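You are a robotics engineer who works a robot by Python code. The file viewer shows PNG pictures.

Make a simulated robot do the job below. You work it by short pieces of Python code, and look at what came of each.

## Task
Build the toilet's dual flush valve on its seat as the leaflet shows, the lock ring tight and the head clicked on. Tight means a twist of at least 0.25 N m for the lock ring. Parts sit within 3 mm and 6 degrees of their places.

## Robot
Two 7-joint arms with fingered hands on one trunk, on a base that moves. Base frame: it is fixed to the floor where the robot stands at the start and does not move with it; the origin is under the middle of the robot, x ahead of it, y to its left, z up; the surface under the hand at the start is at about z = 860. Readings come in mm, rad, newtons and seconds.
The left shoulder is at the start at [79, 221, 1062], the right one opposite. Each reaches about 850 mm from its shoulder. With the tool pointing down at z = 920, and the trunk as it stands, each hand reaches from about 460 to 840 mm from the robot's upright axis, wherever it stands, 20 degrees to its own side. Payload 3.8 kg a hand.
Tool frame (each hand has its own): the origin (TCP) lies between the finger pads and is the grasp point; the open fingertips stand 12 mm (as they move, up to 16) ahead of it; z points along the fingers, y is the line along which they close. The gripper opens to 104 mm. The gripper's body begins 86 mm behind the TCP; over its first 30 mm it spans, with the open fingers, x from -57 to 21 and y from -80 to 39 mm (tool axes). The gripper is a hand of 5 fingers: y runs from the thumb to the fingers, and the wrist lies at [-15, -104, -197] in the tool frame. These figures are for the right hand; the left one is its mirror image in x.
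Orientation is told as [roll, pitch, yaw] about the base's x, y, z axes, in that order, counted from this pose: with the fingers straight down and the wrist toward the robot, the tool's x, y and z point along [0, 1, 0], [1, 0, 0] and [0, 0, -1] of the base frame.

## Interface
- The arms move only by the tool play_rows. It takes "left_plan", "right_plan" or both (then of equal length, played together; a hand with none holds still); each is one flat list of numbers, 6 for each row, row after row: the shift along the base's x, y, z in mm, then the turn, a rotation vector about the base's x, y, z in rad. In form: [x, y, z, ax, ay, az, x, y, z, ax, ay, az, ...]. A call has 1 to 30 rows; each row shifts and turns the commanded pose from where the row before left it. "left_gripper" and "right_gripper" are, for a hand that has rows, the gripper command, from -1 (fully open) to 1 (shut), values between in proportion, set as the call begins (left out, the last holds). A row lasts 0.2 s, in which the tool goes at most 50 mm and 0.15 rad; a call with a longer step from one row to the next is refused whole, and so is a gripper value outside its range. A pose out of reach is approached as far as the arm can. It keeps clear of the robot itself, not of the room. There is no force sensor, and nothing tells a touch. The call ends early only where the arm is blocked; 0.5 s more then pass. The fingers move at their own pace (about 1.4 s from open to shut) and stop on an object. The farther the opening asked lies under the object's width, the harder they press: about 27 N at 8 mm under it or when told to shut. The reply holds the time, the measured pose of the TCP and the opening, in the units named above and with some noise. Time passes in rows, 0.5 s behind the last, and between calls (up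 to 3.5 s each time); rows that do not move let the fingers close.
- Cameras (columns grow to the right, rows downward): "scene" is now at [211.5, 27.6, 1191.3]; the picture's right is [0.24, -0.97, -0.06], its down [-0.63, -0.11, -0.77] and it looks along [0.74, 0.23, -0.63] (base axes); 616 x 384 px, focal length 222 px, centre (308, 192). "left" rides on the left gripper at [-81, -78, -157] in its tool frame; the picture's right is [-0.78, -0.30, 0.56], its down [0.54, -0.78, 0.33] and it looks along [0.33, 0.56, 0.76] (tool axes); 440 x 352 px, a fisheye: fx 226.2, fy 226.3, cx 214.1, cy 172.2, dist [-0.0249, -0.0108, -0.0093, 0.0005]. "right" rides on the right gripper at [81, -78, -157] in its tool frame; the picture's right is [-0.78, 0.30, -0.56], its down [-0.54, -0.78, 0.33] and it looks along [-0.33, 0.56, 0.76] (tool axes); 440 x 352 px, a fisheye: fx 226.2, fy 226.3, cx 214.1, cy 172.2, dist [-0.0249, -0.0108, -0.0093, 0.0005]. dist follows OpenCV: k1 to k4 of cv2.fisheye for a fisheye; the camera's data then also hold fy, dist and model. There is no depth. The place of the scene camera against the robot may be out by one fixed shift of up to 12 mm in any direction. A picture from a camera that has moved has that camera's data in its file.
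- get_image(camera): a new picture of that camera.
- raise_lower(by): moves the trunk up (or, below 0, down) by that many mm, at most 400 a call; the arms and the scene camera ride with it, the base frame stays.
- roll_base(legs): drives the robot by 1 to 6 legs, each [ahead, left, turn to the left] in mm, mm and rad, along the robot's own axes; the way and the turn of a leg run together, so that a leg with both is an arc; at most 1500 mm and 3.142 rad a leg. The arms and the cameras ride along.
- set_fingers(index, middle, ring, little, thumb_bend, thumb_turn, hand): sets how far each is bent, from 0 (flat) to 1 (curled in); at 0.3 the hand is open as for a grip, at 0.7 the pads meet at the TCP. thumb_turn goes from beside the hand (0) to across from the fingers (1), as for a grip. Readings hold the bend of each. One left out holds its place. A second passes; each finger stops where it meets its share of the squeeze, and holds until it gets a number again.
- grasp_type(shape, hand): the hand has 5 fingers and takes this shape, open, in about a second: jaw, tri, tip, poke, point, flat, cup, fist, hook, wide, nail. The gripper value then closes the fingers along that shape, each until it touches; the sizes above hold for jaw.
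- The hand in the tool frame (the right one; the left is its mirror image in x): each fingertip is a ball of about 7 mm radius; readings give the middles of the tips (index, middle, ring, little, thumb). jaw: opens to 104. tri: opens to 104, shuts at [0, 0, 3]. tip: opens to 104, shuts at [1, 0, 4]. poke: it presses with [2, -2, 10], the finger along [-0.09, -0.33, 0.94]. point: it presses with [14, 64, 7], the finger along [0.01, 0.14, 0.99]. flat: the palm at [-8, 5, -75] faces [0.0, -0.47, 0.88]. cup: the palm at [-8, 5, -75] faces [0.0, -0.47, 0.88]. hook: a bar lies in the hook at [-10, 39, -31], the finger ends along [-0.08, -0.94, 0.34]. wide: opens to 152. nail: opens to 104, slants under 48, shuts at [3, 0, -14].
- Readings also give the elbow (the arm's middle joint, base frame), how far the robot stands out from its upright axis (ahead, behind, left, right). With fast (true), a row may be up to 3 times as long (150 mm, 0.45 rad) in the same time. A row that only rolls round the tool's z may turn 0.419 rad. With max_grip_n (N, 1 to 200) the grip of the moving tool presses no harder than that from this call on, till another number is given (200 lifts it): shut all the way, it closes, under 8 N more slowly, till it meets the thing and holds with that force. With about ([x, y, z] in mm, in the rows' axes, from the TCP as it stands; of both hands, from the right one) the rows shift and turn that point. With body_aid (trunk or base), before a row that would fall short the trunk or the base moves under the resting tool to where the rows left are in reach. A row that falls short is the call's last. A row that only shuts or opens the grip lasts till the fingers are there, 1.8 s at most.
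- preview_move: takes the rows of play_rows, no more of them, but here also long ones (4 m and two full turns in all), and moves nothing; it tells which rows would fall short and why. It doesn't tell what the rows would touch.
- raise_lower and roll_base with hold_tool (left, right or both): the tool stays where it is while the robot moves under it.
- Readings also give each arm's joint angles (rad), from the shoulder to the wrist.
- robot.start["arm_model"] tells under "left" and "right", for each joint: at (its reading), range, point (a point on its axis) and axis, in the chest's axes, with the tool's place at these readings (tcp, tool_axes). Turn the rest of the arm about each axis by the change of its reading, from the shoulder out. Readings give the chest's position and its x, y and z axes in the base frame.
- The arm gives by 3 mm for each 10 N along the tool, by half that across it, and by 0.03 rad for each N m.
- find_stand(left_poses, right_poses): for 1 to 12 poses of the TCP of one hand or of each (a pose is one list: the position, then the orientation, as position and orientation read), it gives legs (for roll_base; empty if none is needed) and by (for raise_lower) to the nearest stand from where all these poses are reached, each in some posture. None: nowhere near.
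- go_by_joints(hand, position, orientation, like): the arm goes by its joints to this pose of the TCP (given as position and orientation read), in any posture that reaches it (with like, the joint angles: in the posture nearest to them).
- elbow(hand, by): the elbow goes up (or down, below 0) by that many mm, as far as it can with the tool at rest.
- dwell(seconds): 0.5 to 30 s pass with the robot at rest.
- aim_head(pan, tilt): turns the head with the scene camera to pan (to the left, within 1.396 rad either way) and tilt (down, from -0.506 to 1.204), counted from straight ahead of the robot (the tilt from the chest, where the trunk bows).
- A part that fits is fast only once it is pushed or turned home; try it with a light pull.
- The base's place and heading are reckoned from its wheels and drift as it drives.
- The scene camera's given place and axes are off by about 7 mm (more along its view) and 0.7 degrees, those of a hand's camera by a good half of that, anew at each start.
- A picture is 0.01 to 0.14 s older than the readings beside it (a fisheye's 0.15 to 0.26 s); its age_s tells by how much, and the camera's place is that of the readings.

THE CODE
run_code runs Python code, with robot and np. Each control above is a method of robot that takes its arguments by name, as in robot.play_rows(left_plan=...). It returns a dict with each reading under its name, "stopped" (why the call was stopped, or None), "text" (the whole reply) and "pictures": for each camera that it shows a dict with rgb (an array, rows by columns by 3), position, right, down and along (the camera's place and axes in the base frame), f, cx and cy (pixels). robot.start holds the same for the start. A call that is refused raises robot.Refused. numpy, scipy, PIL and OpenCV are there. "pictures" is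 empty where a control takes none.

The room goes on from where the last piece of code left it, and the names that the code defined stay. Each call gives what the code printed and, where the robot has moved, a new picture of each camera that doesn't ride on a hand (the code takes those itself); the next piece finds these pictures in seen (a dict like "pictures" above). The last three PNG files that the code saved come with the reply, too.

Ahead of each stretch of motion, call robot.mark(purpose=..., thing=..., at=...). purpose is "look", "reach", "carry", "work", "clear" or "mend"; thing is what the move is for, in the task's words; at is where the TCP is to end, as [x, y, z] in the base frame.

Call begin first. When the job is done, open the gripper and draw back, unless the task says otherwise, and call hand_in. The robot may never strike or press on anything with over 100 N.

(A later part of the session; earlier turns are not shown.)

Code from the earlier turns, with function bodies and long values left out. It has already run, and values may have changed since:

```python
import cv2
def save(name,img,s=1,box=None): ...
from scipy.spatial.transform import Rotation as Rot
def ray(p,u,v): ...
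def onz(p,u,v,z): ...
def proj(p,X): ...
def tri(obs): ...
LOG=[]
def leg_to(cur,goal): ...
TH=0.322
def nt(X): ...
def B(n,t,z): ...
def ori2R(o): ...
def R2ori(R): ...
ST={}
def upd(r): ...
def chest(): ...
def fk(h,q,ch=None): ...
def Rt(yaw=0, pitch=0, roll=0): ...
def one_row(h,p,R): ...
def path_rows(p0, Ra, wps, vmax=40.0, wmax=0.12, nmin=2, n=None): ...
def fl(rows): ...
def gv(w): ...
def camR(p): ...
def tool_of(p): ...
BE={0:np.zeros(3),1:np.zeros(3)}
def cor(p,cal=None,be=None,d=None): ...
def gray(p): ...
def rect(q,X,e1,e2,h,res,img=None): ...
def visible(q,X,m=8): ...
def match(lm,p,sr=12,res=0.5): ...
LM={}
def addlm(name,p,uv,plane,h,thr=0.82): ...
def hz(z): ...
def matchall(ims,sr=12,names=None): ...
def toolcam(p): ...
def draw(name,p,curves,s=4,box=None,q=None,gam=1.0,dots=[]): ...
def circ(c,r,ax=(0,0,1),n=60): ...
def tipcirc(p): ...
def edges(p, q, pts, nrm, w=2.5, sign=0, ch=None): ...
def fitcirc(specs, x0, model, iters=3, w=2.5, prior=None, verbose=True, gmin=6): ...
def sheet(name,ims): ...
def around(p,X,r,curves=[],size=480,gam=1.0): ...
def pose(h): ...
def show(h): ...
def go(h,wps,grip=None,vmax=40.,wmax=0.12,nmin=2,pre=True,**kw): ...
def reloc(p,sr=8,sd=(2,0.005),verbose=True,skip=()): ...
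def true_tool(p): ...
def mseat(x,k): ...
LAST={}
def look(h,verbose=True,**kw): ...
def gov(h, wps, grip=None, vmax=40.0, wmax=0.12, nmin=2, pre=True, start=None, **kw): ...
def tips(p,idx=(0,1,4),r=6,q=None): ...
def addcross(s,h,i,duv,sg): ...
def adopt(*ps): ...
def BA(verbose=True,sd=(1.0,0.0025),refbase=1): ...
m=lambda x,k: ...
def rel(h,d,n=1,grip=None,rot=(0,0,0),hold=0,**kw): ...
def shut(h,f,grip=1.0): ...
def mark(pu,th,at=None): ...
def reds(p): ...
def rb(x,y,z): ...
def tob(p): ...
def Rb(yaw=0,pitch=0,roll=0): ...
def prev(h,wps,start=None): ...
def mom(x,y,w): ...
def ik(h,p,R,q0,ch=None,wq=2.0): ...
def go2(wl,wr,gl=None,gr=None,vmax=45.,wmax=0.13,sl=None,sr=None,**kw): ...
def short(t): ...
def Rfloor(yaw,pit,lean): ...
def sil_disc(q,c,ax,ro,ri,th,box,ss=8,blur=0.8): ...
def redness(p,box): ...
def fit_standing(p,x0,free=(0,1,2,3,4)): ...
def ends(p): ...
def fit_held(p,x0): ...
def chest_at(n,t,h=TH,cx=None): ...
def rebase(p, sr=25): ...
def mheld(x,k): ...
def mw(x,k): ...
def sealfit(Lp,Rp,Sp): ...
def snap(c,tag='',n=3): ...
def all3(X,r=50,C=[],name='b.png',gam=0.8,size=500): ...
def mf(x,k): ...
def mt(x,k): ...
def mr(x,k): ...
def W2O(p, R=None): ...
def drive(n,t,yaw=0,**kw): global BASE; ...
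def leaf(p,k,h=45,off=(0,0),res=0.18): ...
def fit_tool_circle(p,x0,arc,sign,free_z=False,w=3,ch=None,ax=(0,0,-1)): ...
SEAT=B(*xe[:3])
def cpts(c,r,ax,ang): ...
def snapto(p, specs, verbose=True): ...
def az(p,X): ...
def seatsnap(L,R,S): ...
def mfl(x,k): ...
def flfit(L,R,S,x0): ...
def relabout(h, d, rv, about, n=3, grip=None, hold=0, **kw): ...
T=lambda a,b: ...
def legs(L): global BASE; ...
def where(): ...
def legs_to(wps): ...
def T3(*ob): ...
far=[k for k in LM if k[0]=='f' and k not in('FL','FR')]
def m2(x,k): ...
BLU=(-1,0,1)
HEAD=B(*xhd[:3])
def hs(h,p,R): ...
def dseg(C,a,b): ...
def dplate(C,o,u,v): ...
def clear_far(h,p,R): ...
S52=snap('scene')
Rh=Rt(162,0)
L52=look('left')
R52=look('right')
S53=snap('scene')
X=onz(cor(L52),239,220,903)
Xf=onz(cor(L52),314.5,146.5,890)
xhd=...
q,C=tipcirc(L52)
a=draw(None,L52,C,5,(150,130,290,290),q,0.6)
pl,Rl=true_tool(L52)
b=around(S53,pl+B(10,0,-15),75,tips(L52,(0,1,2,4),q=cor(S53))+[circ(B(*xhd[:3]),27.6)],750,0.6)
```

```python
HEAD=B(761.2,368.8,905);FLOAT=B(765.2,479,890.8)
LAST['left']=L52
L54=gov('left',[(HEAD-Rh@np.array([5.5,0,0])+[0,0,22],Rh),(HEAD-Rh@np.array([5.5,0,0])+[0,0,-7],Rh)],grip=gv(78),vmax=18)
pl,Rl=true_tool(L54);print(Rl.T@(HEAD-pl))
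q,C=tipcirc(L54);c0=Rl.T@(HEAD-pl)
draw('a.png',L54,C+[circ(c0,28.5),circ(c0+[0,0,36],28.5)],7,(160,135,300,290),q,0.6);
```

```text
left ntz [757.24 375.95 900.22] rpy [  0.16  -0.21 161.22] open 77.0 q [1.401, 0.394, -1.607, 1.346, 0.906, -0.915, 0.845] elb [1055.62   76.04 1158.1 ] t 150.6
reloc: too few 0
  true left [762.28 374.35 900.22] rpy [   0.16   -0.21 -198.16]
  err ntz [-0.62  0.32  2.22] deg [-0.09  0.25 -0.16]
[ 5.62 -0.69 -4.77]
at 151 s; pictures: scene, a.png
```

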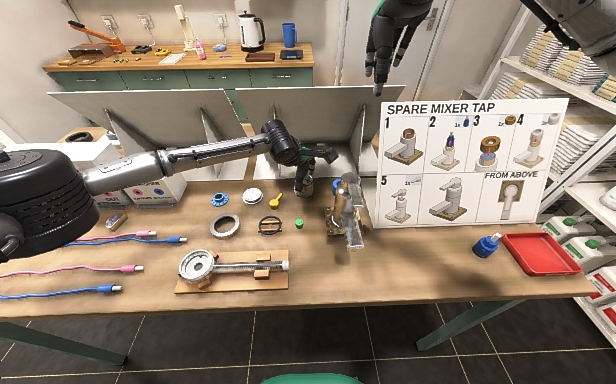

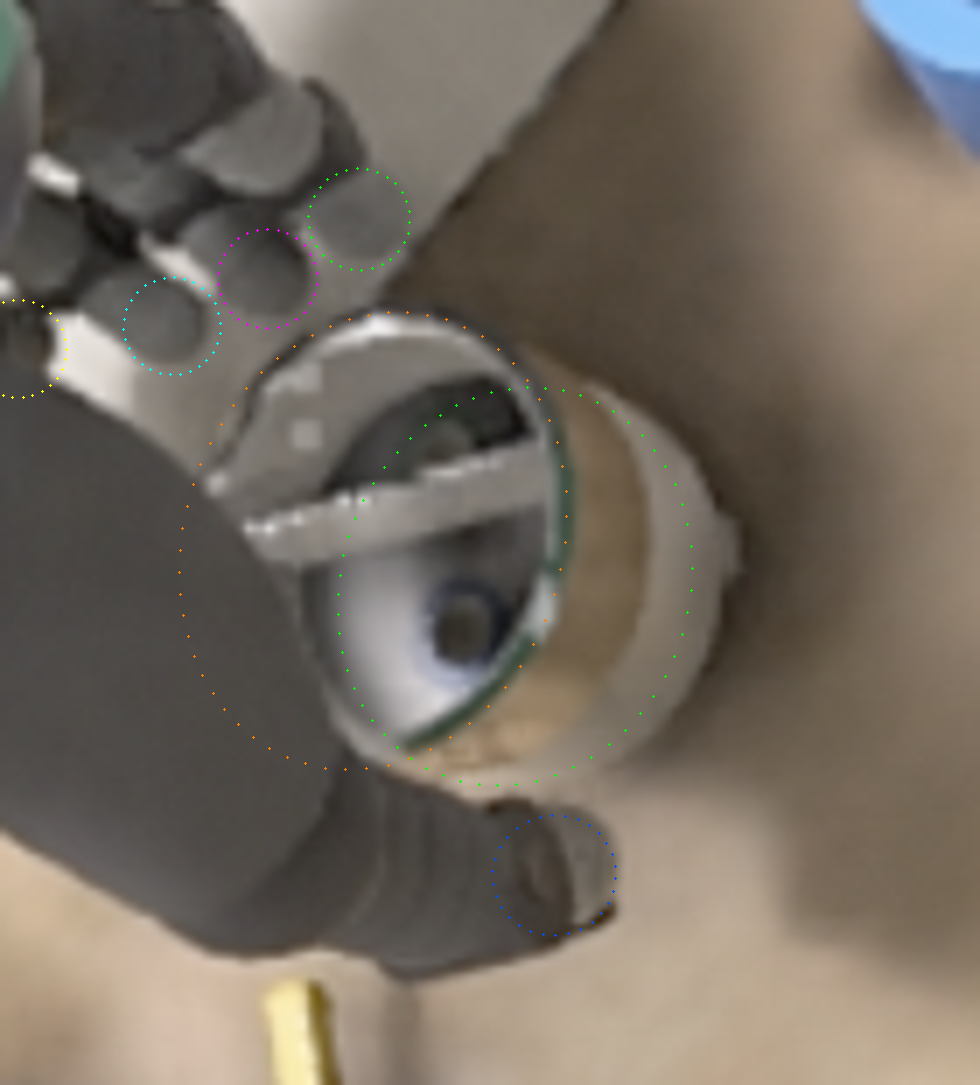

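```python
rel('left',[0,0,-8],2)
shut('left',18)
L55=snap('left')
mark('carry','the head',SEAT+[0,0,200])
rel('left',[0,0,30],3);show('left');print(ST['left_fingertips'])
L56=snap('left')
sheet('a.png',[draw(None,p,[],6,(160,150,290,285),gam=0.6) for p in(L55,L56)])
```

```text
open 52.3 [[-5.8, 32.4, 3.7], [10.8, 34.8, 3.1], [27.1, 26.5, -0.2], [42.1, 28.6, -12.2], [-0.8, -35.4, 2.8]] [0.51, 0.49, 0.56, 0.56, 0.5, 1.0]
left ntz [759.05 376.75 922.63] rpy [  0.13  -0.39 161.33] open 47.1 q [1.424, 0.405, -1.58, 1.377, 0.923, -0.956, 0.836] elb [1057.52   73.83 1165.5 ] t 153.9
[[-5.8, 32.4, 3.7], [10.9, 32.5, 3.5], [27.1, 26.5, -0.2], [43.1, 28.5, -13.0], [-0.5, -32.1, 3.2]]
at 154 s; pictures: scene, a.png
```

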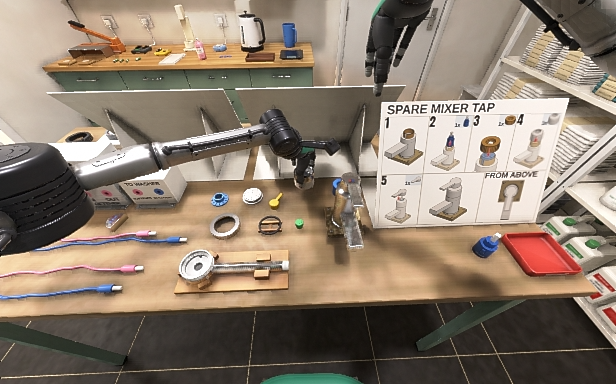

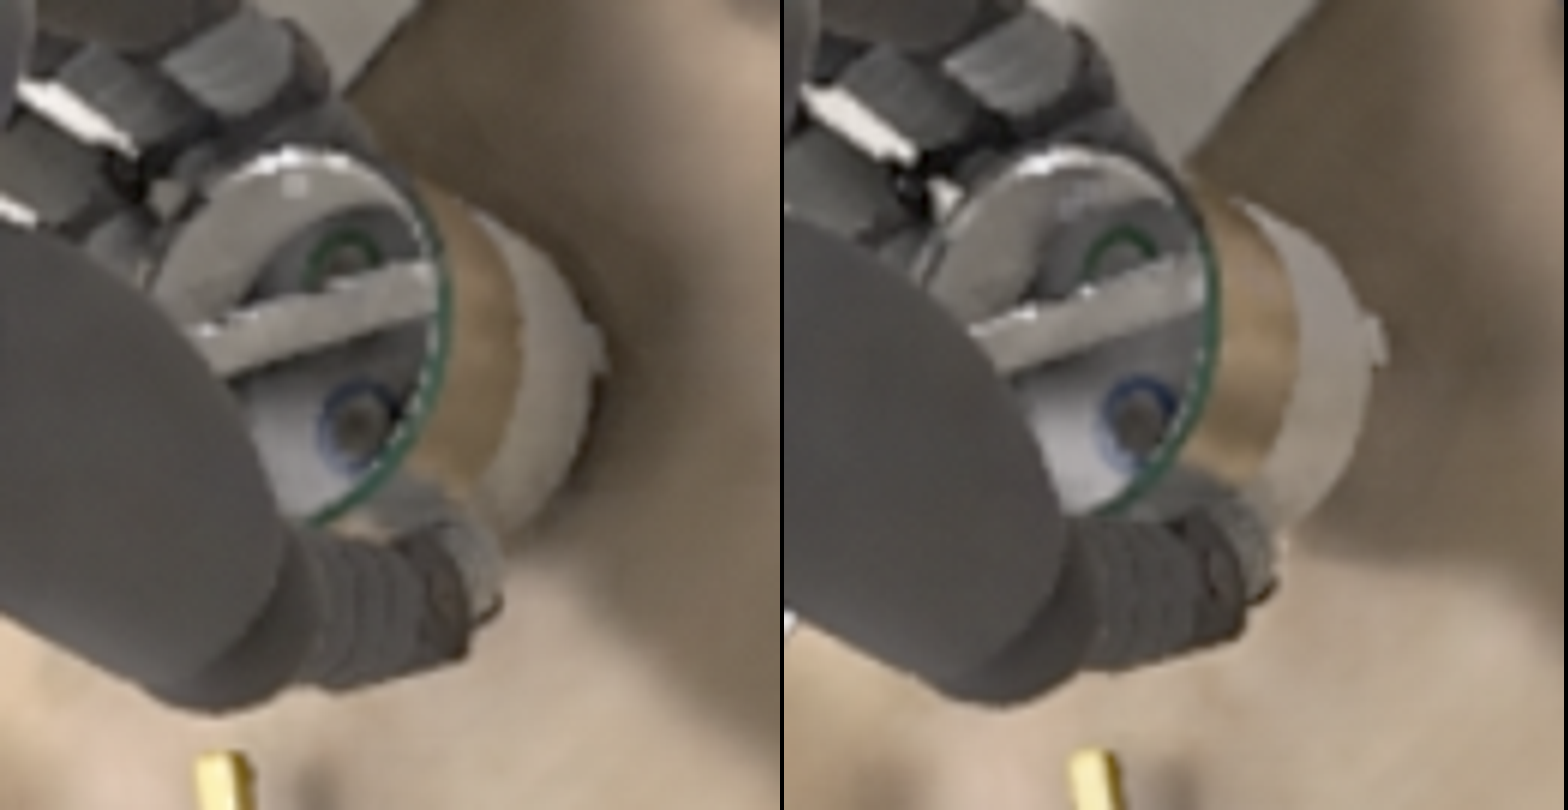

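```python
print('l3 corner',nt(onz(cor(R52),216.5,200.5,1117)),nt(onz(cor(R52),132,288,860)),'tap',nt(onz(cor(R52),112.5,270,1005)))
def clear_far(h,p,R):
    C,r=hs(h,p,R)
    d=dict(tap=dseg(C,B(879,477,860),B(879,477,985))-29,lever=dseg(C,B(879,477,1003),B(960,481,1015))-15,l3=dplate(C,B(905,555,860),B(746-905,0,1120-860),B(0,430,0)),sh=dplate(C,B(530,207,860),B(135,0,265),B(0,450,0)))
    k=min(d,key=lambda k:(d[k]-r).min());return round((d[k]-r).min()),k,int((d[k]-r).argmin())
Rf=Rt(165,12)
PF=FLOAT-[0,0,14]-Rf@np.array([-5.5,0,3.5]);print(nt(PF))
wr=[(B(785,440,1130),Rt(168,8)),(B(768,445,1010),Rf),(PF+B(0,-8,55),Rf)]
p0,Ra=true_tool(R52);p=p0.copy();R=Ra.copy()
for row in path_rows(p0,Ra,wr+[(PF,Rf)],30): p=p+row[:3];R=Rot.from_rotvec(row[3:]).as_matrix()@R;print(nt(p).round(),clear_far('right',p,R),end='; ')
```

```text
l3 corner [ 744.82  551.98 1117.  ] [897.56 552.27 860.  ] tap [ 873.37  475.92 1005.  ]
[763.07 473.88 880.22]
[ 798.  496. 1184.] (62, 'l3', 17); [ 793.  473. 1171.] (62, 'l3', 17); [ 788.  450. 1152.] (68, 'l3', 17); [ 785.  440. 1131.] (61, 'sh', 12); [ 784.  440. 1107.] (51, 'sh', 12); [ 780.  441. 1080.] (48, 'l3', 15); [ 775.  443. 1050.] (47, 'l3', 15); [ 770.  444. 1021.] (46, 'l3', 1); [766. 447. 994.] (46, 'l3', 1); [764. 456. 967.] (44, 'l3', 1); [763. 465. 940.] (40, 'tap', 8); [763. 470. 913.] (38, 'tap', 7); [763. 473. 890.] (30, 'tap', 3); [763. 474. 880.] (24, 'tap', 3);
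at 154 s; pictures: none, as the robot has not moved
```

```python
mark('reach','the float',PF)
go2([W2O(B(775,320,990),Rt(162,0)),W2O(B(830,190,1040),Rt(155,0))],[W2O(*w) for w in wr],gr=gv(70),vmax=32)
L57=snap('left');R57=snap('right')
def floatfit(p,x0):
    x=fitcirc([(p,'i',dict(sign=1,w=4,ch=(0,0.5,0.5))),(p,'o',dict(sign=-1,ch=BLU,arc=(100,220),w=4))],x0,m2,prior=lambda x:[(x[5]-860)*5,(x[4]-13.0)*10,(x[2]-890.8)*0.5,(x[3]-23.4)*2]);return x
xfl=floatfit(R57,np.r_[nt(FLOAT),23.4,13,860])
sheet('a.png',[draw(None,L57,[],6,(160,150,290,285),gam=0.6),around(R57,B(*xfl[:3]),70,[circ(*m2(xfl,k),40) for k in 'oib'],800,0.7)]);print(ST['left_fingertips'])
```

```text
left ntz [ 821.21  194.83 1040.83] rpy [ -0.3    0.03 154.62] open 46.9 q [1.571, 1.054, -1.457, 1.845, 1.318, -1.03, 0.407] elb [1165.82  -76.79 1218.2 ] t 157.2
right ntz [760.8  466.74 934.27] rpy [  -0.13   12.21 -195.8 ] open 69.9 q [1.285, 0.384, -1.255, 1.281, -2.323, 1.447, -2.028] elb [1065.04  688.86 1136.9 ] t 157.2
 fit [767.12 480.14 890.87  23.42  13.   860.  ] [(120, 'i', 72, 0.13), (120, 'o', 24, 0.38)]
[[-5.8, 32.4, 3.7], [10.9, 32.5, 3.5], [27.1, 26.5, -0.2], [43.1, 28.5, -13.0], [-0.5, -32.1, 3.2]]
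at 157 s; pictures: scene, a.png
```

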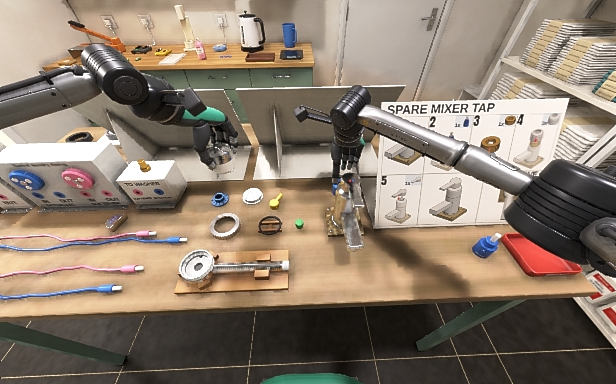

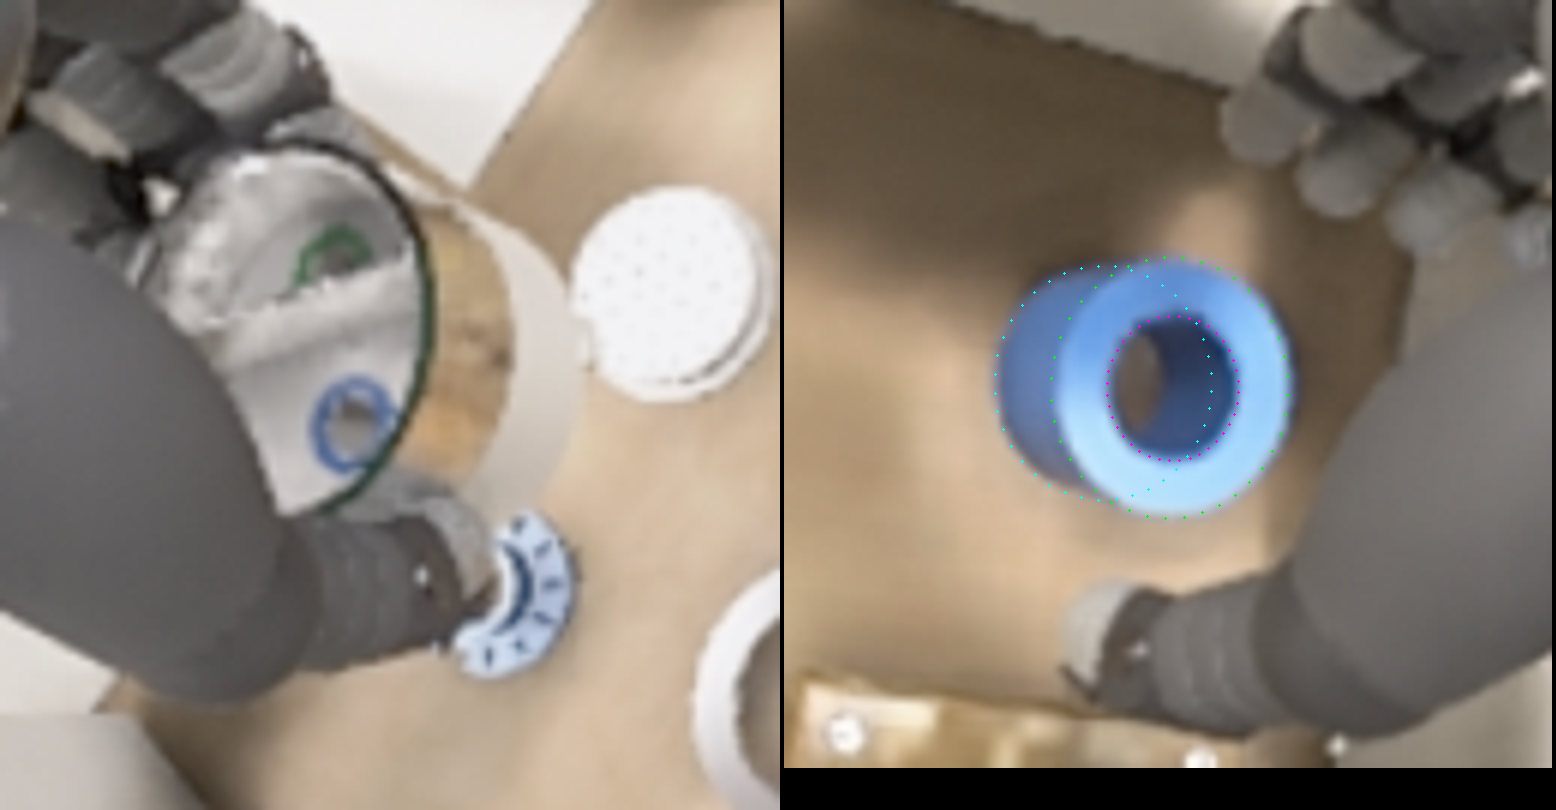

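```python
FLOAT=B(*xfl[:3]);Rf=Rt(165,9.5)
PF=FLOAT-[0,0,12.5]-Rf@np.array([-6.5,0,3.5]);print(nt(PF),clear_far('right',PF,Rf))
LAST['right']=R57
R58=gov('right',[(PF+[0,0,22],Rf),(PF,Rf)],grip=gv(64),vmax=16)
xfl=floatfit(R58,xfl);p,R=true_tool(R58);print('mid in tool',R.T@(B(*xfl[:3])-[0,0,12.5]-p))
around(R58,B(*xfl[:3]),55,[circ(*m2(xfl,k),40) for k in 'oib'],800,0.7);sheet('a.png',[around(R58,B(*xfl[:3]),55,[circ(*m2(xfl,k),40) for k in 'oib']+tips(R58,(0,1,2,4)),800,0.7)])
```

```text
[764.88 474.01 881.82] (17, 'tap', 3)
right ntz [760.61 476.73 882.78] rpy [   0.19    9.49 -195.64] open 63.1 q [1.211, 0.408, -1.307, 1.281, -2.403, 1.326, -1.983] elb [1074.02  695.24 1117.1 ] t 158.7
reloc: too few 0
  true right [764.57 475.16 882.78] rpy [   0.19    9.49 -195.03]
  err ntz [-0.3   1.14  0.96] deg [-0.18  0.06 -0.06]
 fit [767.16 481.77 888.13  23.61  12.92 860.  ] [(121, 'i', 72, 0.13), (121, 'o', 22, 0.38)]
mid in tool [-7.08  0.41  7.16]
at 159 s; pictures: scene, a.png
```

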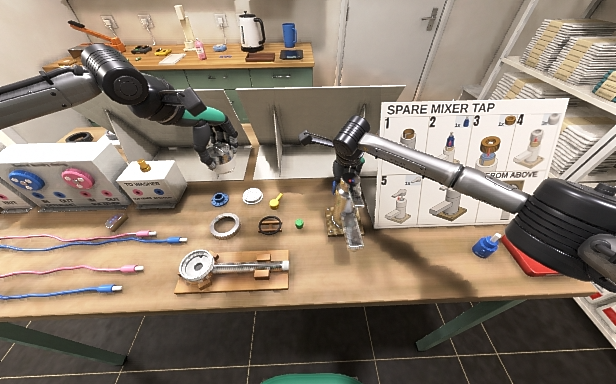

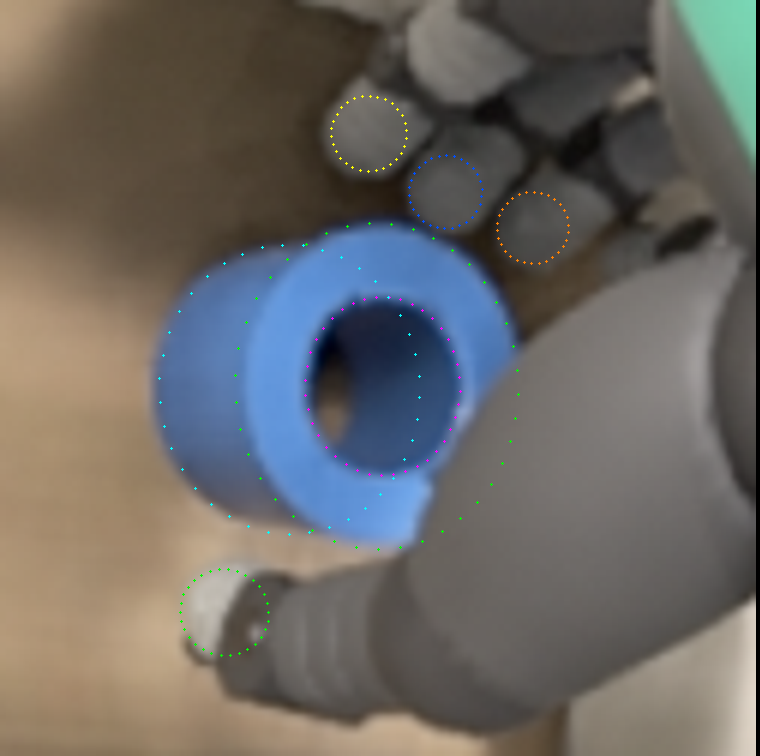

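```python
rel('right',[0,0,-4],1)
shut('right',14)
R59=snap('right')
mark('carry','the float',SEAT+[0,0,140])
rel('right',B(0,-4,32),3);show('right');print(ST['right_fingertips'])
R60=snap('right');L60=snap('left')
sheet('a.png',[draw(None,p,[],7,(150,160,260,270),gam=0.7) for p in(R59,R60)])
sheet('b.png',[draw(None,p,[],6,(160,150,290,285),gam=0.6) for p in(L57,L60)])
```

```text
open 38.1 [[6.2, 24.4, 4.3], [-11.1, 27.0, 4.4], [-27.3, 21.0, 0.4], [-42.6, 23.9, -11.5], [0.0, -28.8, 3.5]] [0.56, 0.55, 0.6, 0.59, 0.55, 1.0]
right ntz [760.82 471.31 911.87] rpy [   0.24    9.43 -195.62] open 36.6 q [1.253, 0.41, -1.293, 1.314, -2.375, 1.382, -1.983] elb [1070.04  695.94 1129.7 ] t 162.0
[[5.7, 24.1, 4.0], [-11.1, 27.0, 4.4], [-27.7, 19.4, -0.2], [-41.3, 21.4, -12.2], [0.0, -28.8, 3.5]]
at 162 s; pictures: scene, a.png, b.png
```

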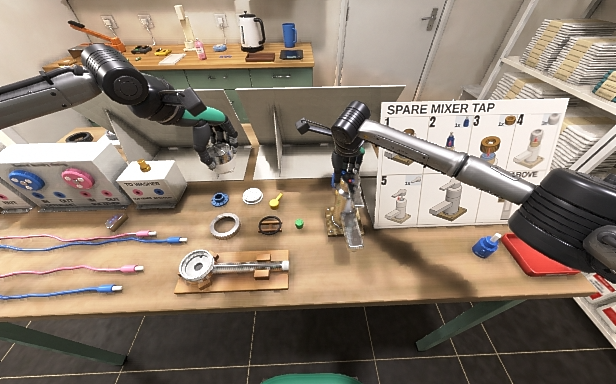

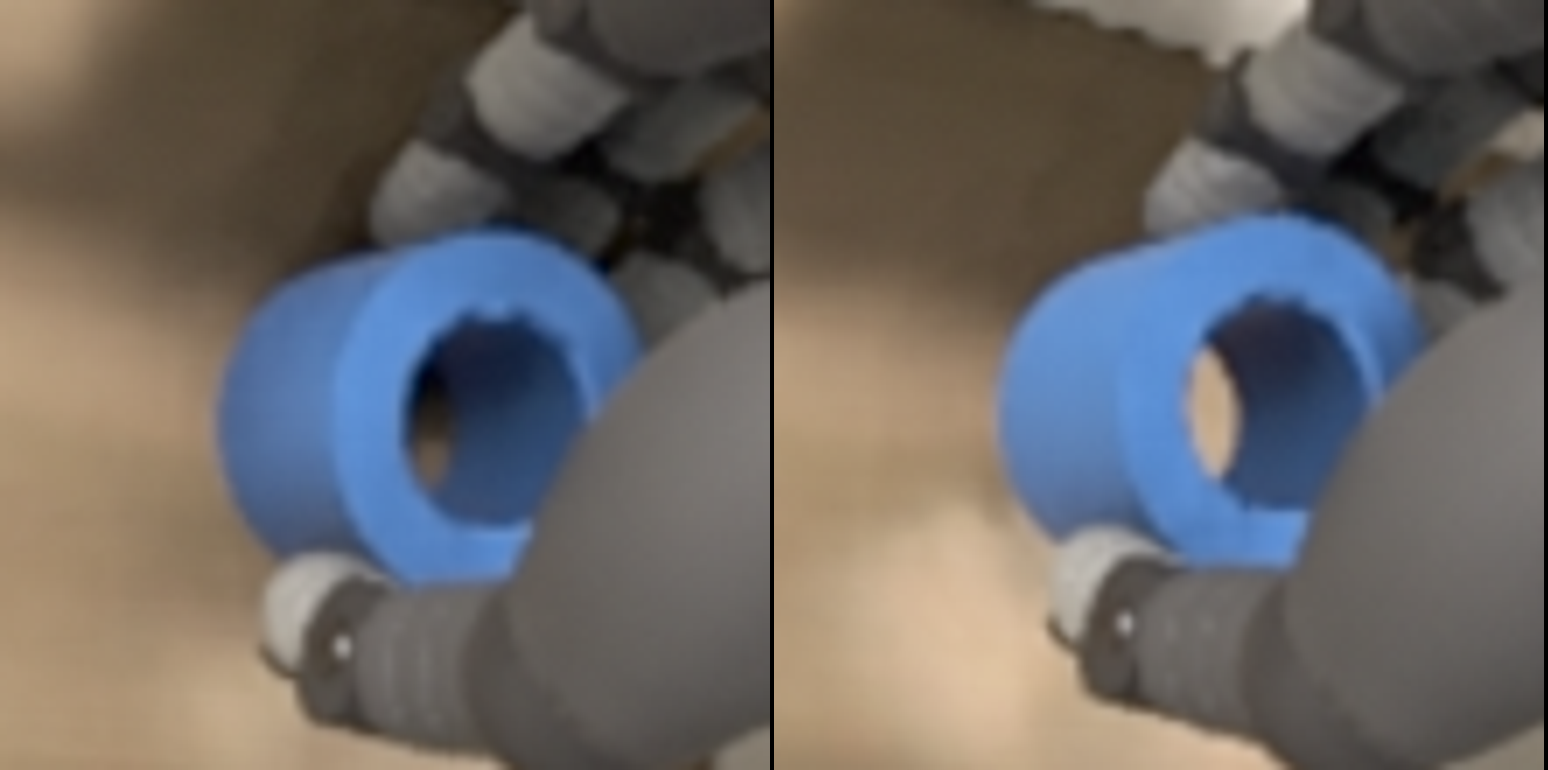

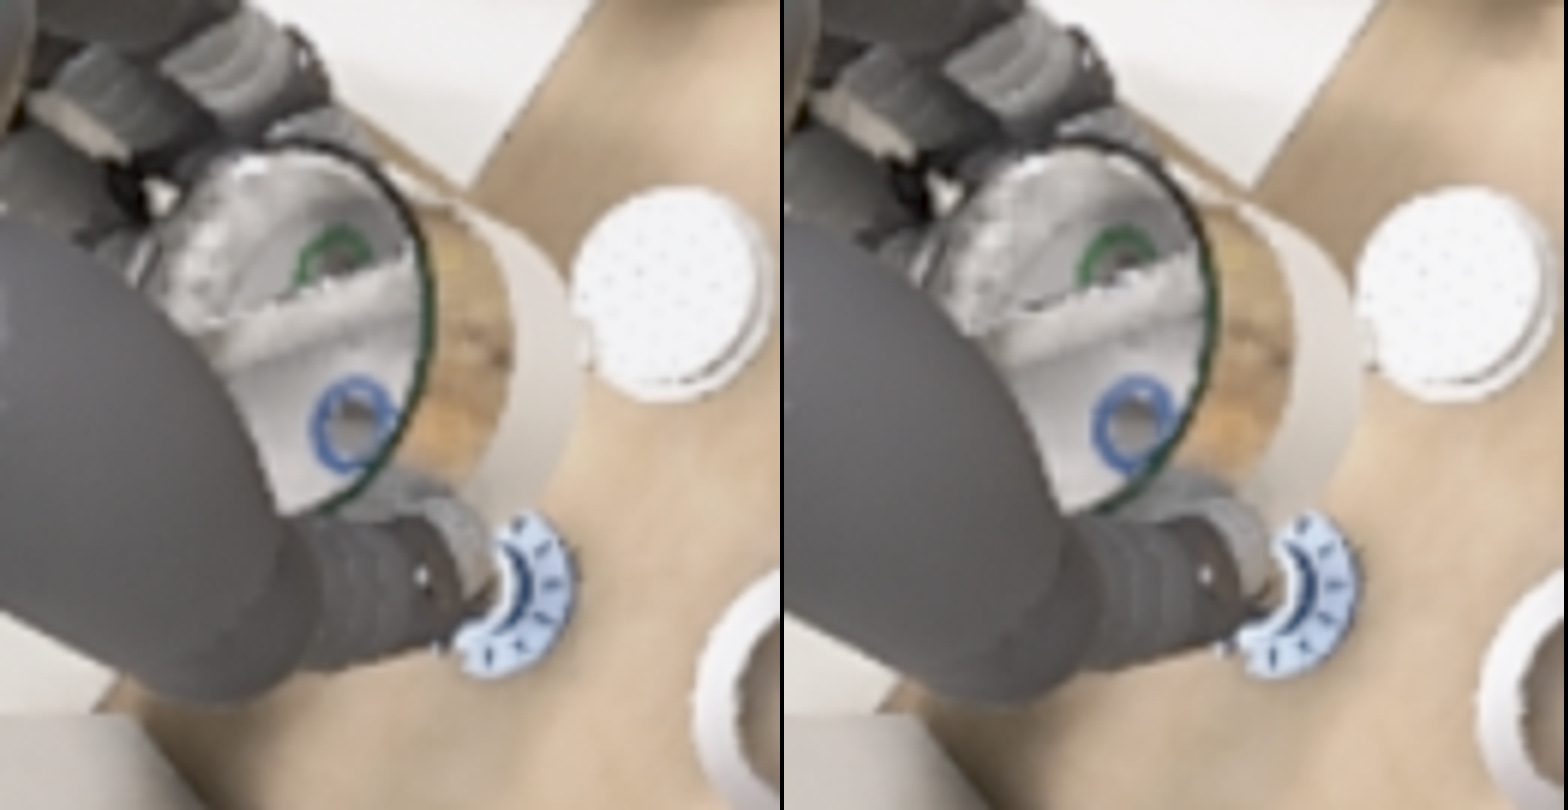

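```python
import inspect
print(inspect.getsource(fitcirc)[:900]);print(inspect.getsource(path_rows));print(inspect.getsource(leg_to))
L=snap('left');R=snap('right');S=snap('scene')
save('a.png',S['rgb'],2);sheet('b.png',[cv2.resize(L['rgb'],None,fx=2,fy=2,interpolation=cv2.INTER_CUBIC),cv2.resize(R['rgb'],None,fx=2,fy=2,interpolation=cv2.INTER_CUBIC)])
show('left');show('right');where();print(ST.keys())
```

```text
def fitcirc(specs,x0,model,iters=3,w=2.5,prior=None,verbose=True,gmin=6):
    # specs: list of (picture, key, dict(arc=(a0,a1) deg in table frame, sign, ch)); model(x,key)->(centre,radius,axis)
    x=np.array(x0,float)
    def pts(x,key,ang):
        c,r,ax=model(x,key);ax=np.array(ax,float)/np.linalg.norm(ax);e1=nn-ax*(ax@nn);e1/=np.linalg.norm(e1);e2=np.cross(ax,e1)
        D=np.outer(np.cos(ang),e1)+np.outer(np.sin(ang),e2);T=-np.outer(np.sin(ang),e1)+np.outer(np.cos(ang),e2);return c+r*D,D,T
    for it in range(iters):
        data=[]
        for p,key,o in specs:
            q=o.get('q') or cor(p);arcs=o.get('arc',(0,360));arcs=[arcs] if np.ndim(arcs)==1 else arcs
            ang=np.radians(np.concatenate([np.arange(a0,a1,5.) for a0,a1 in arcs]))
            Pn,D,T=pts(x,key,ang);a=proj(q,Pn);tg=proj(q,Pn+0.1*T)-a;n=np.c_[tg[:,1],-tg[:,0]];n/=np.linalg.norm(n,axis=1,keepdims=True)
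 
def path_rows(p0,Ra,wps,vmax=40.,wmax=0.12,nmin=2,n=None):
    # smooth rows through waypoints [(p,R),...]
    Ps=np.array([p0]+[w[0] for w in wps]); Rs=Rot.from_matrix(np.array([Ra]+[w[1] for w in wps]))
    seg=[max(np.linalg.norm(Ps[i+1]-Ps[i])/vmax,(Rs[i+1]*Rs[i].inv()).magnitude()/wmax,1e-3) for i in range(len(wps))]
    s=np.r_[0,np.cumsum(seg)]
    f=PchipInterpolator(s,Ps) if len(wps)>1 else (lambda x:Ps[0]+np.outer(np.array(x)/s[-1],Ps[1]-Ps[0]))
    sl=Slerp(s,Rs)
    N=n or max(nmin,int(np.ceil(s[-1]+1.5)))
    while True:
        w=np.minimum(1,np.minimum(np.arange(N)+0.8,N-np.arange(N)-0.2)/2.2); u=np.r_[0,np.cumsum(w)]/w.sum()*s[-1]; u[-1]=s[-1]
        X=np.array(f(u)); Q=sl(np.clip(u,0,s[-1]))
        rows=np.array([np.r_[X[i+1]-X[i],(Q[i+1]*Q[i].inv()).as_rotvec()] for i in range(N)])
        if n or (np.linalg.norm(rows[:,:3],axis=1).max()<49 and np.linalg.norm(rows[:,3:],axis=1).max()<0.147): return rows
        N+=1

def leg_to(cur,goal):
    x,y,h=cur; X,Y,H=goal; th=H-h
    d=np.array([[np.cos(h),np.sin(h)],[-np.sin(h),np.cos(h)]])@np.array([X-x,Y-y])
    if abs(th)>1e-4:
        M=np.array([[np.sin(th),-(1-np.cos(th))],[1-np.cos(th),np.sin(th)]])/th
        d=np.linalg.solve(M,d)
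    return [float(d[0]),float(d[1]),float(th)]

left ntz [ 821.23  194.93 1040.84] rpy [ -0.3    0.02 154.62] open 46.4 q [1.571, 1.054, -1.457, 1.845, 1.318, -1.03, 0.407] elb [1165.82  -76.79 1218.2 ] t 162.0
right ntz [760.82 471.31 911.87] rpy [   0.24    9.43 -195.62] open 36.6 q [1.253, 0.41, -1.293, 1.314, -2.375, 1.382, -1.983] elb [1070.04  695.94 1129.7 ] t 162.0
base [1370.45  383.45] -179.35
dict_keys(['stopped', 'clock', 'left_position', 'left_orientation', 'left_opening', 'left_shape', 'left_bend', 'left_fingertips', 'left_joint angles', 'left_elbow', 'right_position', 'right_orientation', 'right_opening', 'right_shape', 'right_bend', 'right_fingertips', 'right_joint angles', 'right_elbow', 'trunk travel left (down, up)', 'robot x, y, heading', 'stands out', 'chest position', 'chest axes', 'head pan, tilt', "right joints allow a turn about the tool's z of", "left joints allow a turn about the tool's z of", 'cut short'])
at 162 s; pictures: a.png, b.png
```

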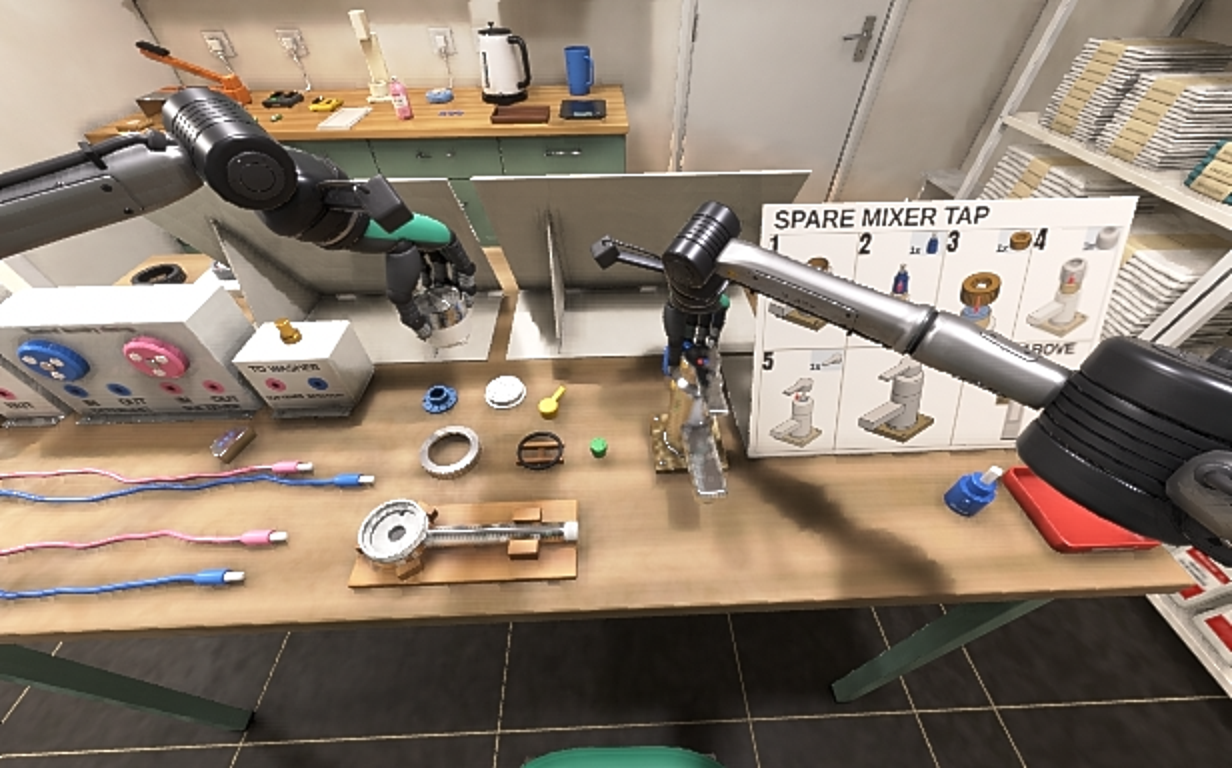

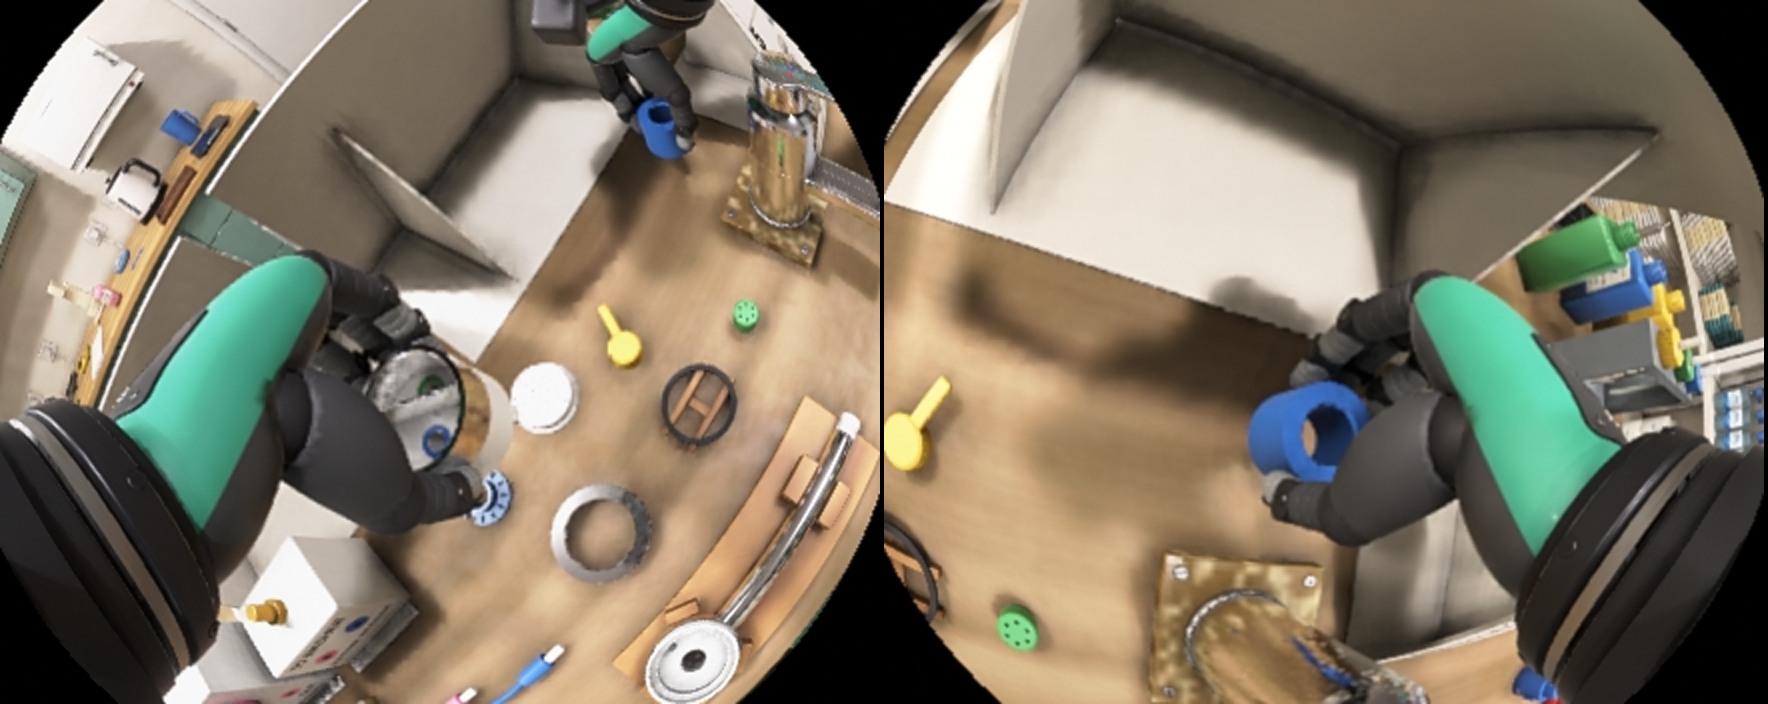

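```python
print(ST['stands out'], ST['trunk travel left (down, up)'])
wr_true=[(B(763,466,940),Rt(165,9.5)),(B(768,445,1010),Rt(165,9.5)),(B(785,440,1130),Rt(168,8))]
for p,R_ in wr_true: print(clear_far('right',p,R_))
wr=[W2O(p,R_) for p,R_ in wr_true]+[(rb(560,-70,1200),Rb(-5,0))]
for yl,pl in [(-25,(520,200,1200)),(-25,(520,120,1200)),(-40,(540,100,1200)),(-10,(540,130,1200))]:
    wl=[(rb(*pl),Rb(yl,0))]
    q,e=ik('left',*wl[0],np.array(ST['left_joint angles']));_,_,pts=fk('left',q)
    print(yl,pl,short(prev('left',wl)),np.round(q,2),e,tob(pts[3]))
print(short(prev('right',wr)))
q,e=ik('right',*wr[-1],np.array(ST['right_joint angles']));_,_,pts=fk('right',q);print(q,e,tob(pts[3]))
print(tob(ST['left_elbow']),tob(ST['right_elbow']))
```

```text
[664.0, 350.0, 530.0, 387.0] [-299.0, 158.0]
(38, 'tap', 8)
(47, 'l3', 1)
(60, 'sh', 12)
-25 (520, 200, 1200) ok [ 1.82  1.04 -1.3   1.79  1.54 -1.36  0.35] 0.009871450219323336 [ 202.54  454.26 1265.6 ]
-25 (520, 120, 1200) ok [ 1.85  0.85 -1.34  1.79  1.48 -1.36  0.53] 0.010770961913864275 [ 240.97  418.51 1278.44]
-40 (540, 100, 1200) ok [ 1.81  0.77 -1.31  1.62  1.6  -1.31  0.2 ] 0.01809991439263845 [ 259.1   399.4  1273.13]
-10 (540, 130, 1200) ok [ 1.88  0.8  -1.38  1.75  1.35 -1.44  0.78] 0.013951023629091038 [ 249.41  407.33 1285.54]
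ok
[ 1.65  0.44 -1.09  1.58 -2.17  1.77 -2.13] 0.009006753832002007 [ 307.16 -326.73 1243.14]
[ 199.92  455.2  1218.2 ] [ 295.25 -317.58 1129.7 ]
at 162 s; pictures: scene
```

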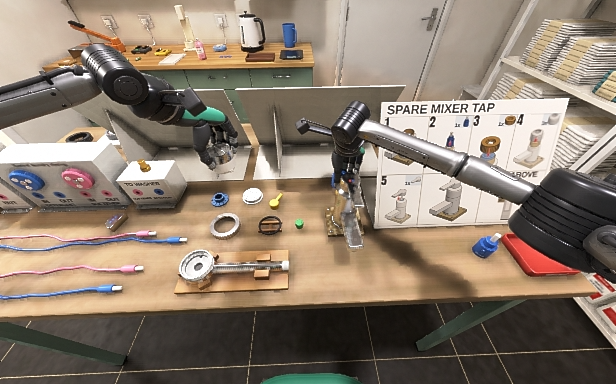

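```python
mark('carry','float',rb(560,-70,1200))
wl=[(rb(530,200,1210),Rb(-25,0))]
r=go2(wl,wr)
print(ST['stands out'])
L=snap('left');R=snap('right')
sheet('b.png',[cv2.resize(L['rgb'],None,fx=2,fy=2,interpolation=cv2.INTER_CUBIC),cv2.resize(R['rgb'],None,fx=2,fy=2,interpolation=cv2.INTER_CUBIC)])
```

```text
left ntz [ 839.25  172.48 1209.54] rpy [  0.14   0.26 154.69] open 46.4 q [1.819, 1.019, -1.272, 1.74, 1.552, -1.389, 0.309] elb [1157.03  -68.69 1263.7 ] t 164.3
right ntz [ 805.11  449.36 1201.59] rpy [  -0.21   -0.14 -184.98] open 36.3 q [1.635, 0.433, -1.063, 1.581, -2.19, 1.791, -2.138] elb [1057.01  704.29 1240.9 ] t 164.3
[617.0, 350.0, 528.0, 397.0]
at 164 s; pictures: scene, b.png
```

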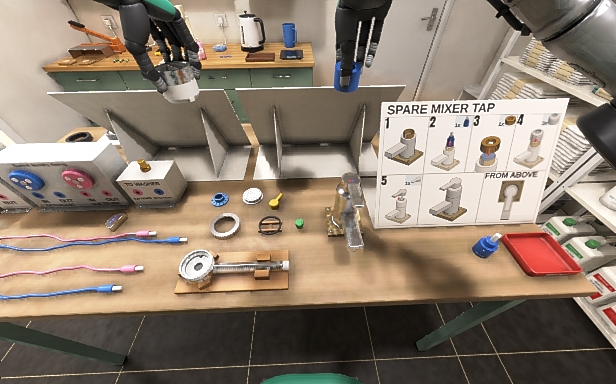

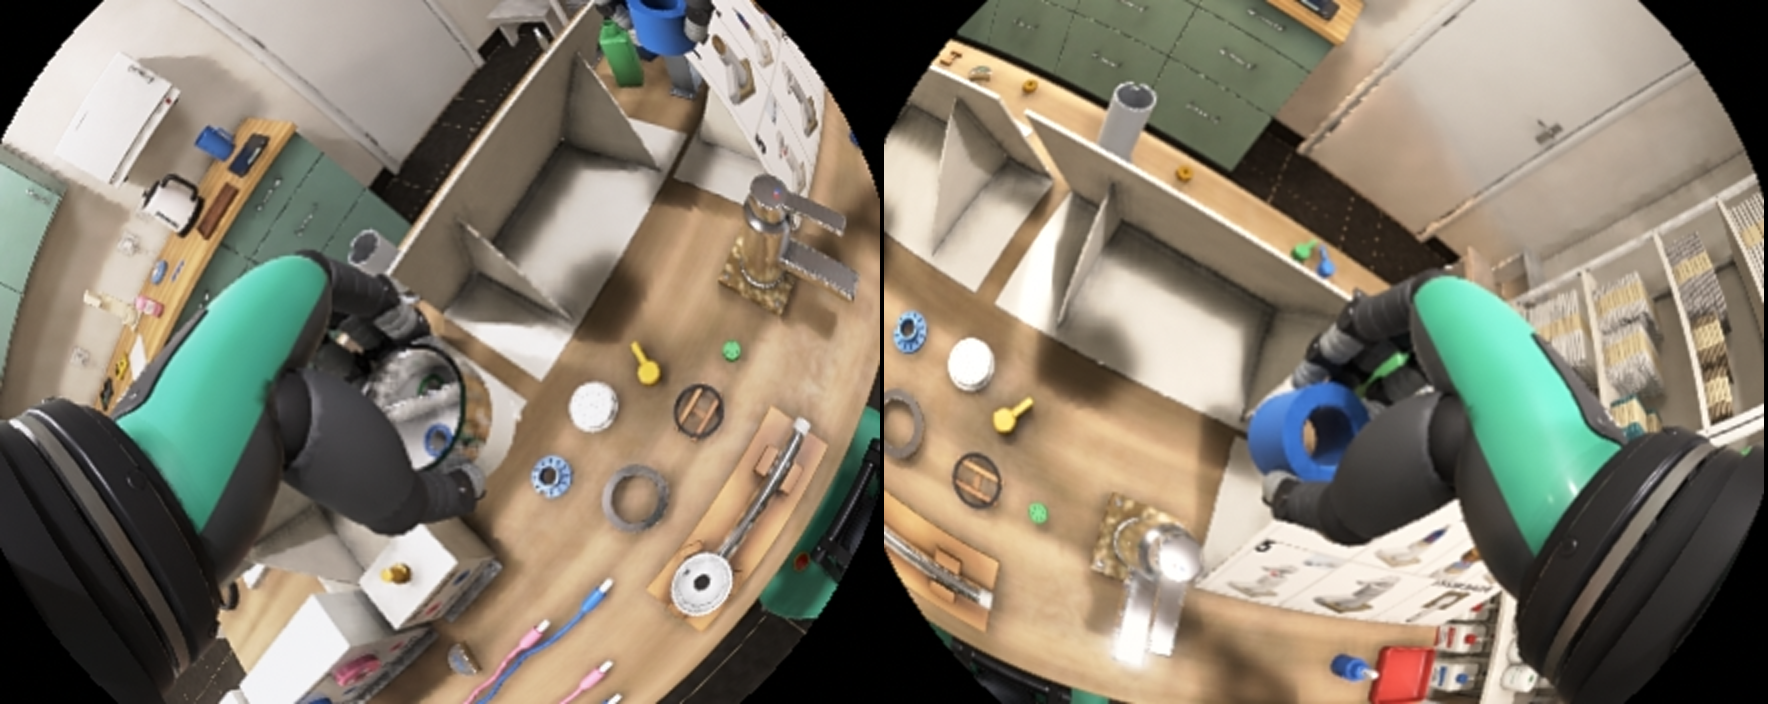

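```python
seenb={}
for p in LOG:
    if p['cam']=='scene':
        x,y,h=p['rd']['robot x, y, heading'];be=BE.get(p['base'],np.zeros(3))
        seenb.setdefault(p['base'],(nt([x,y,0])[:2].round(),round(np.degrees(h-TH),1),nt([be[0],be[1],0])[:2].round(),round(np.degrees(be[2]),2),[]))[4].append(p['id'])
for b,v in seenb.items(): print(b,v)
print(BE)
```

```text
1 (array([-112., -131.]), np.float64(0.2), array([0., 0.]), np.float64(0.0), [0, 3, 6, 13, 15, 19, 21, 22])
0 (array([-2., -1.]), np.float64(-18.8), array([ 1., -1.]), np.float64(0.14), [7, 8, 9])
2 (array([-112.,  356.]), np.float64(0.3), array([0., 0.]), np.float64(0.0), [24, 26])
3 (array([-195.,  605.]), np.float64(-0.1), array([0., 0.]), np.float64(0.0), [33, 39])
4 (array([ 38., 479.]), np.float64(-0.5), array([-2.,  2.]), np.float64(0.07), [42])
5 (array([ 44., 130.]), np.float64(-0.1), array([-3.,  2.]), np.float64(0.33), [44])
6 (array([-109., -305.]), np.float64(-1.0), array([ 4., -2.]), np.float64(0.68), [45, 50, 53, 56, 59, 62, 65, 68, 71, 74, 78])
7 (array([  -6., -149.]), np.float64(-1.1), array([2., 1.]), np.float64(0.58), [79, 85, 88, 91, 94, 97, 100, 103])
8 (array([   7., -891.]), np.float64(-0.7), array([ 9., -1.]), np.float64(0.57), [104])
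9 (array([1440., -568.]), np.float64(87.9), array([ 6., 13.]), np.float64(0.57), [105])
10 (array([1395.,  444.]), np.float64(-179.4), array([7., 4.]), np.float64(0.18), [106, 109])
11 (array([1365.,  379.]), np.float64(-180.0), array([5., 5.]), np.float64(0.61), [112, 115, 127])
{0: array([ 1.22, -0.74,  0.  ]), 1: array([0., 0., 0.]), 6: array([ 5.02, -0.88,  0.01]), 7: array([1.58, 1.6 , 0.01]), 4: array([-2.89,  1.17,  0.  ]), 5: array([-3.38,  0.55,  0.01]), 8: array([8.87, 1.53, 0.01]), 9: array([ 1.25, 14.11,  0.01]), 10: array([5.47, 6.29, 0.  ]), 11: array([3.17, 6.24, 0.01])}
at 164 s; pictures: none, as the robot has not moved
```

```python
mark('carry','float',B(440,-288,1060))
Ls=legs_to([(1405,170,90),(1405,-510,90)]);print(Ls)
legs(Ls)
S=snap('scene')
save('a.png',np.vstack([S['rgb'],LOG[105]['rgb']]),2)
```

```text
[[-194.28210618600173, 141.8224724059102, -1.5820980965497013], [-679.9999999999999, 7.640191257053363e-13, 0.0]]
base [1407.97 -506.57] 88.79
at 172 s; pictures: scene, a.png
```

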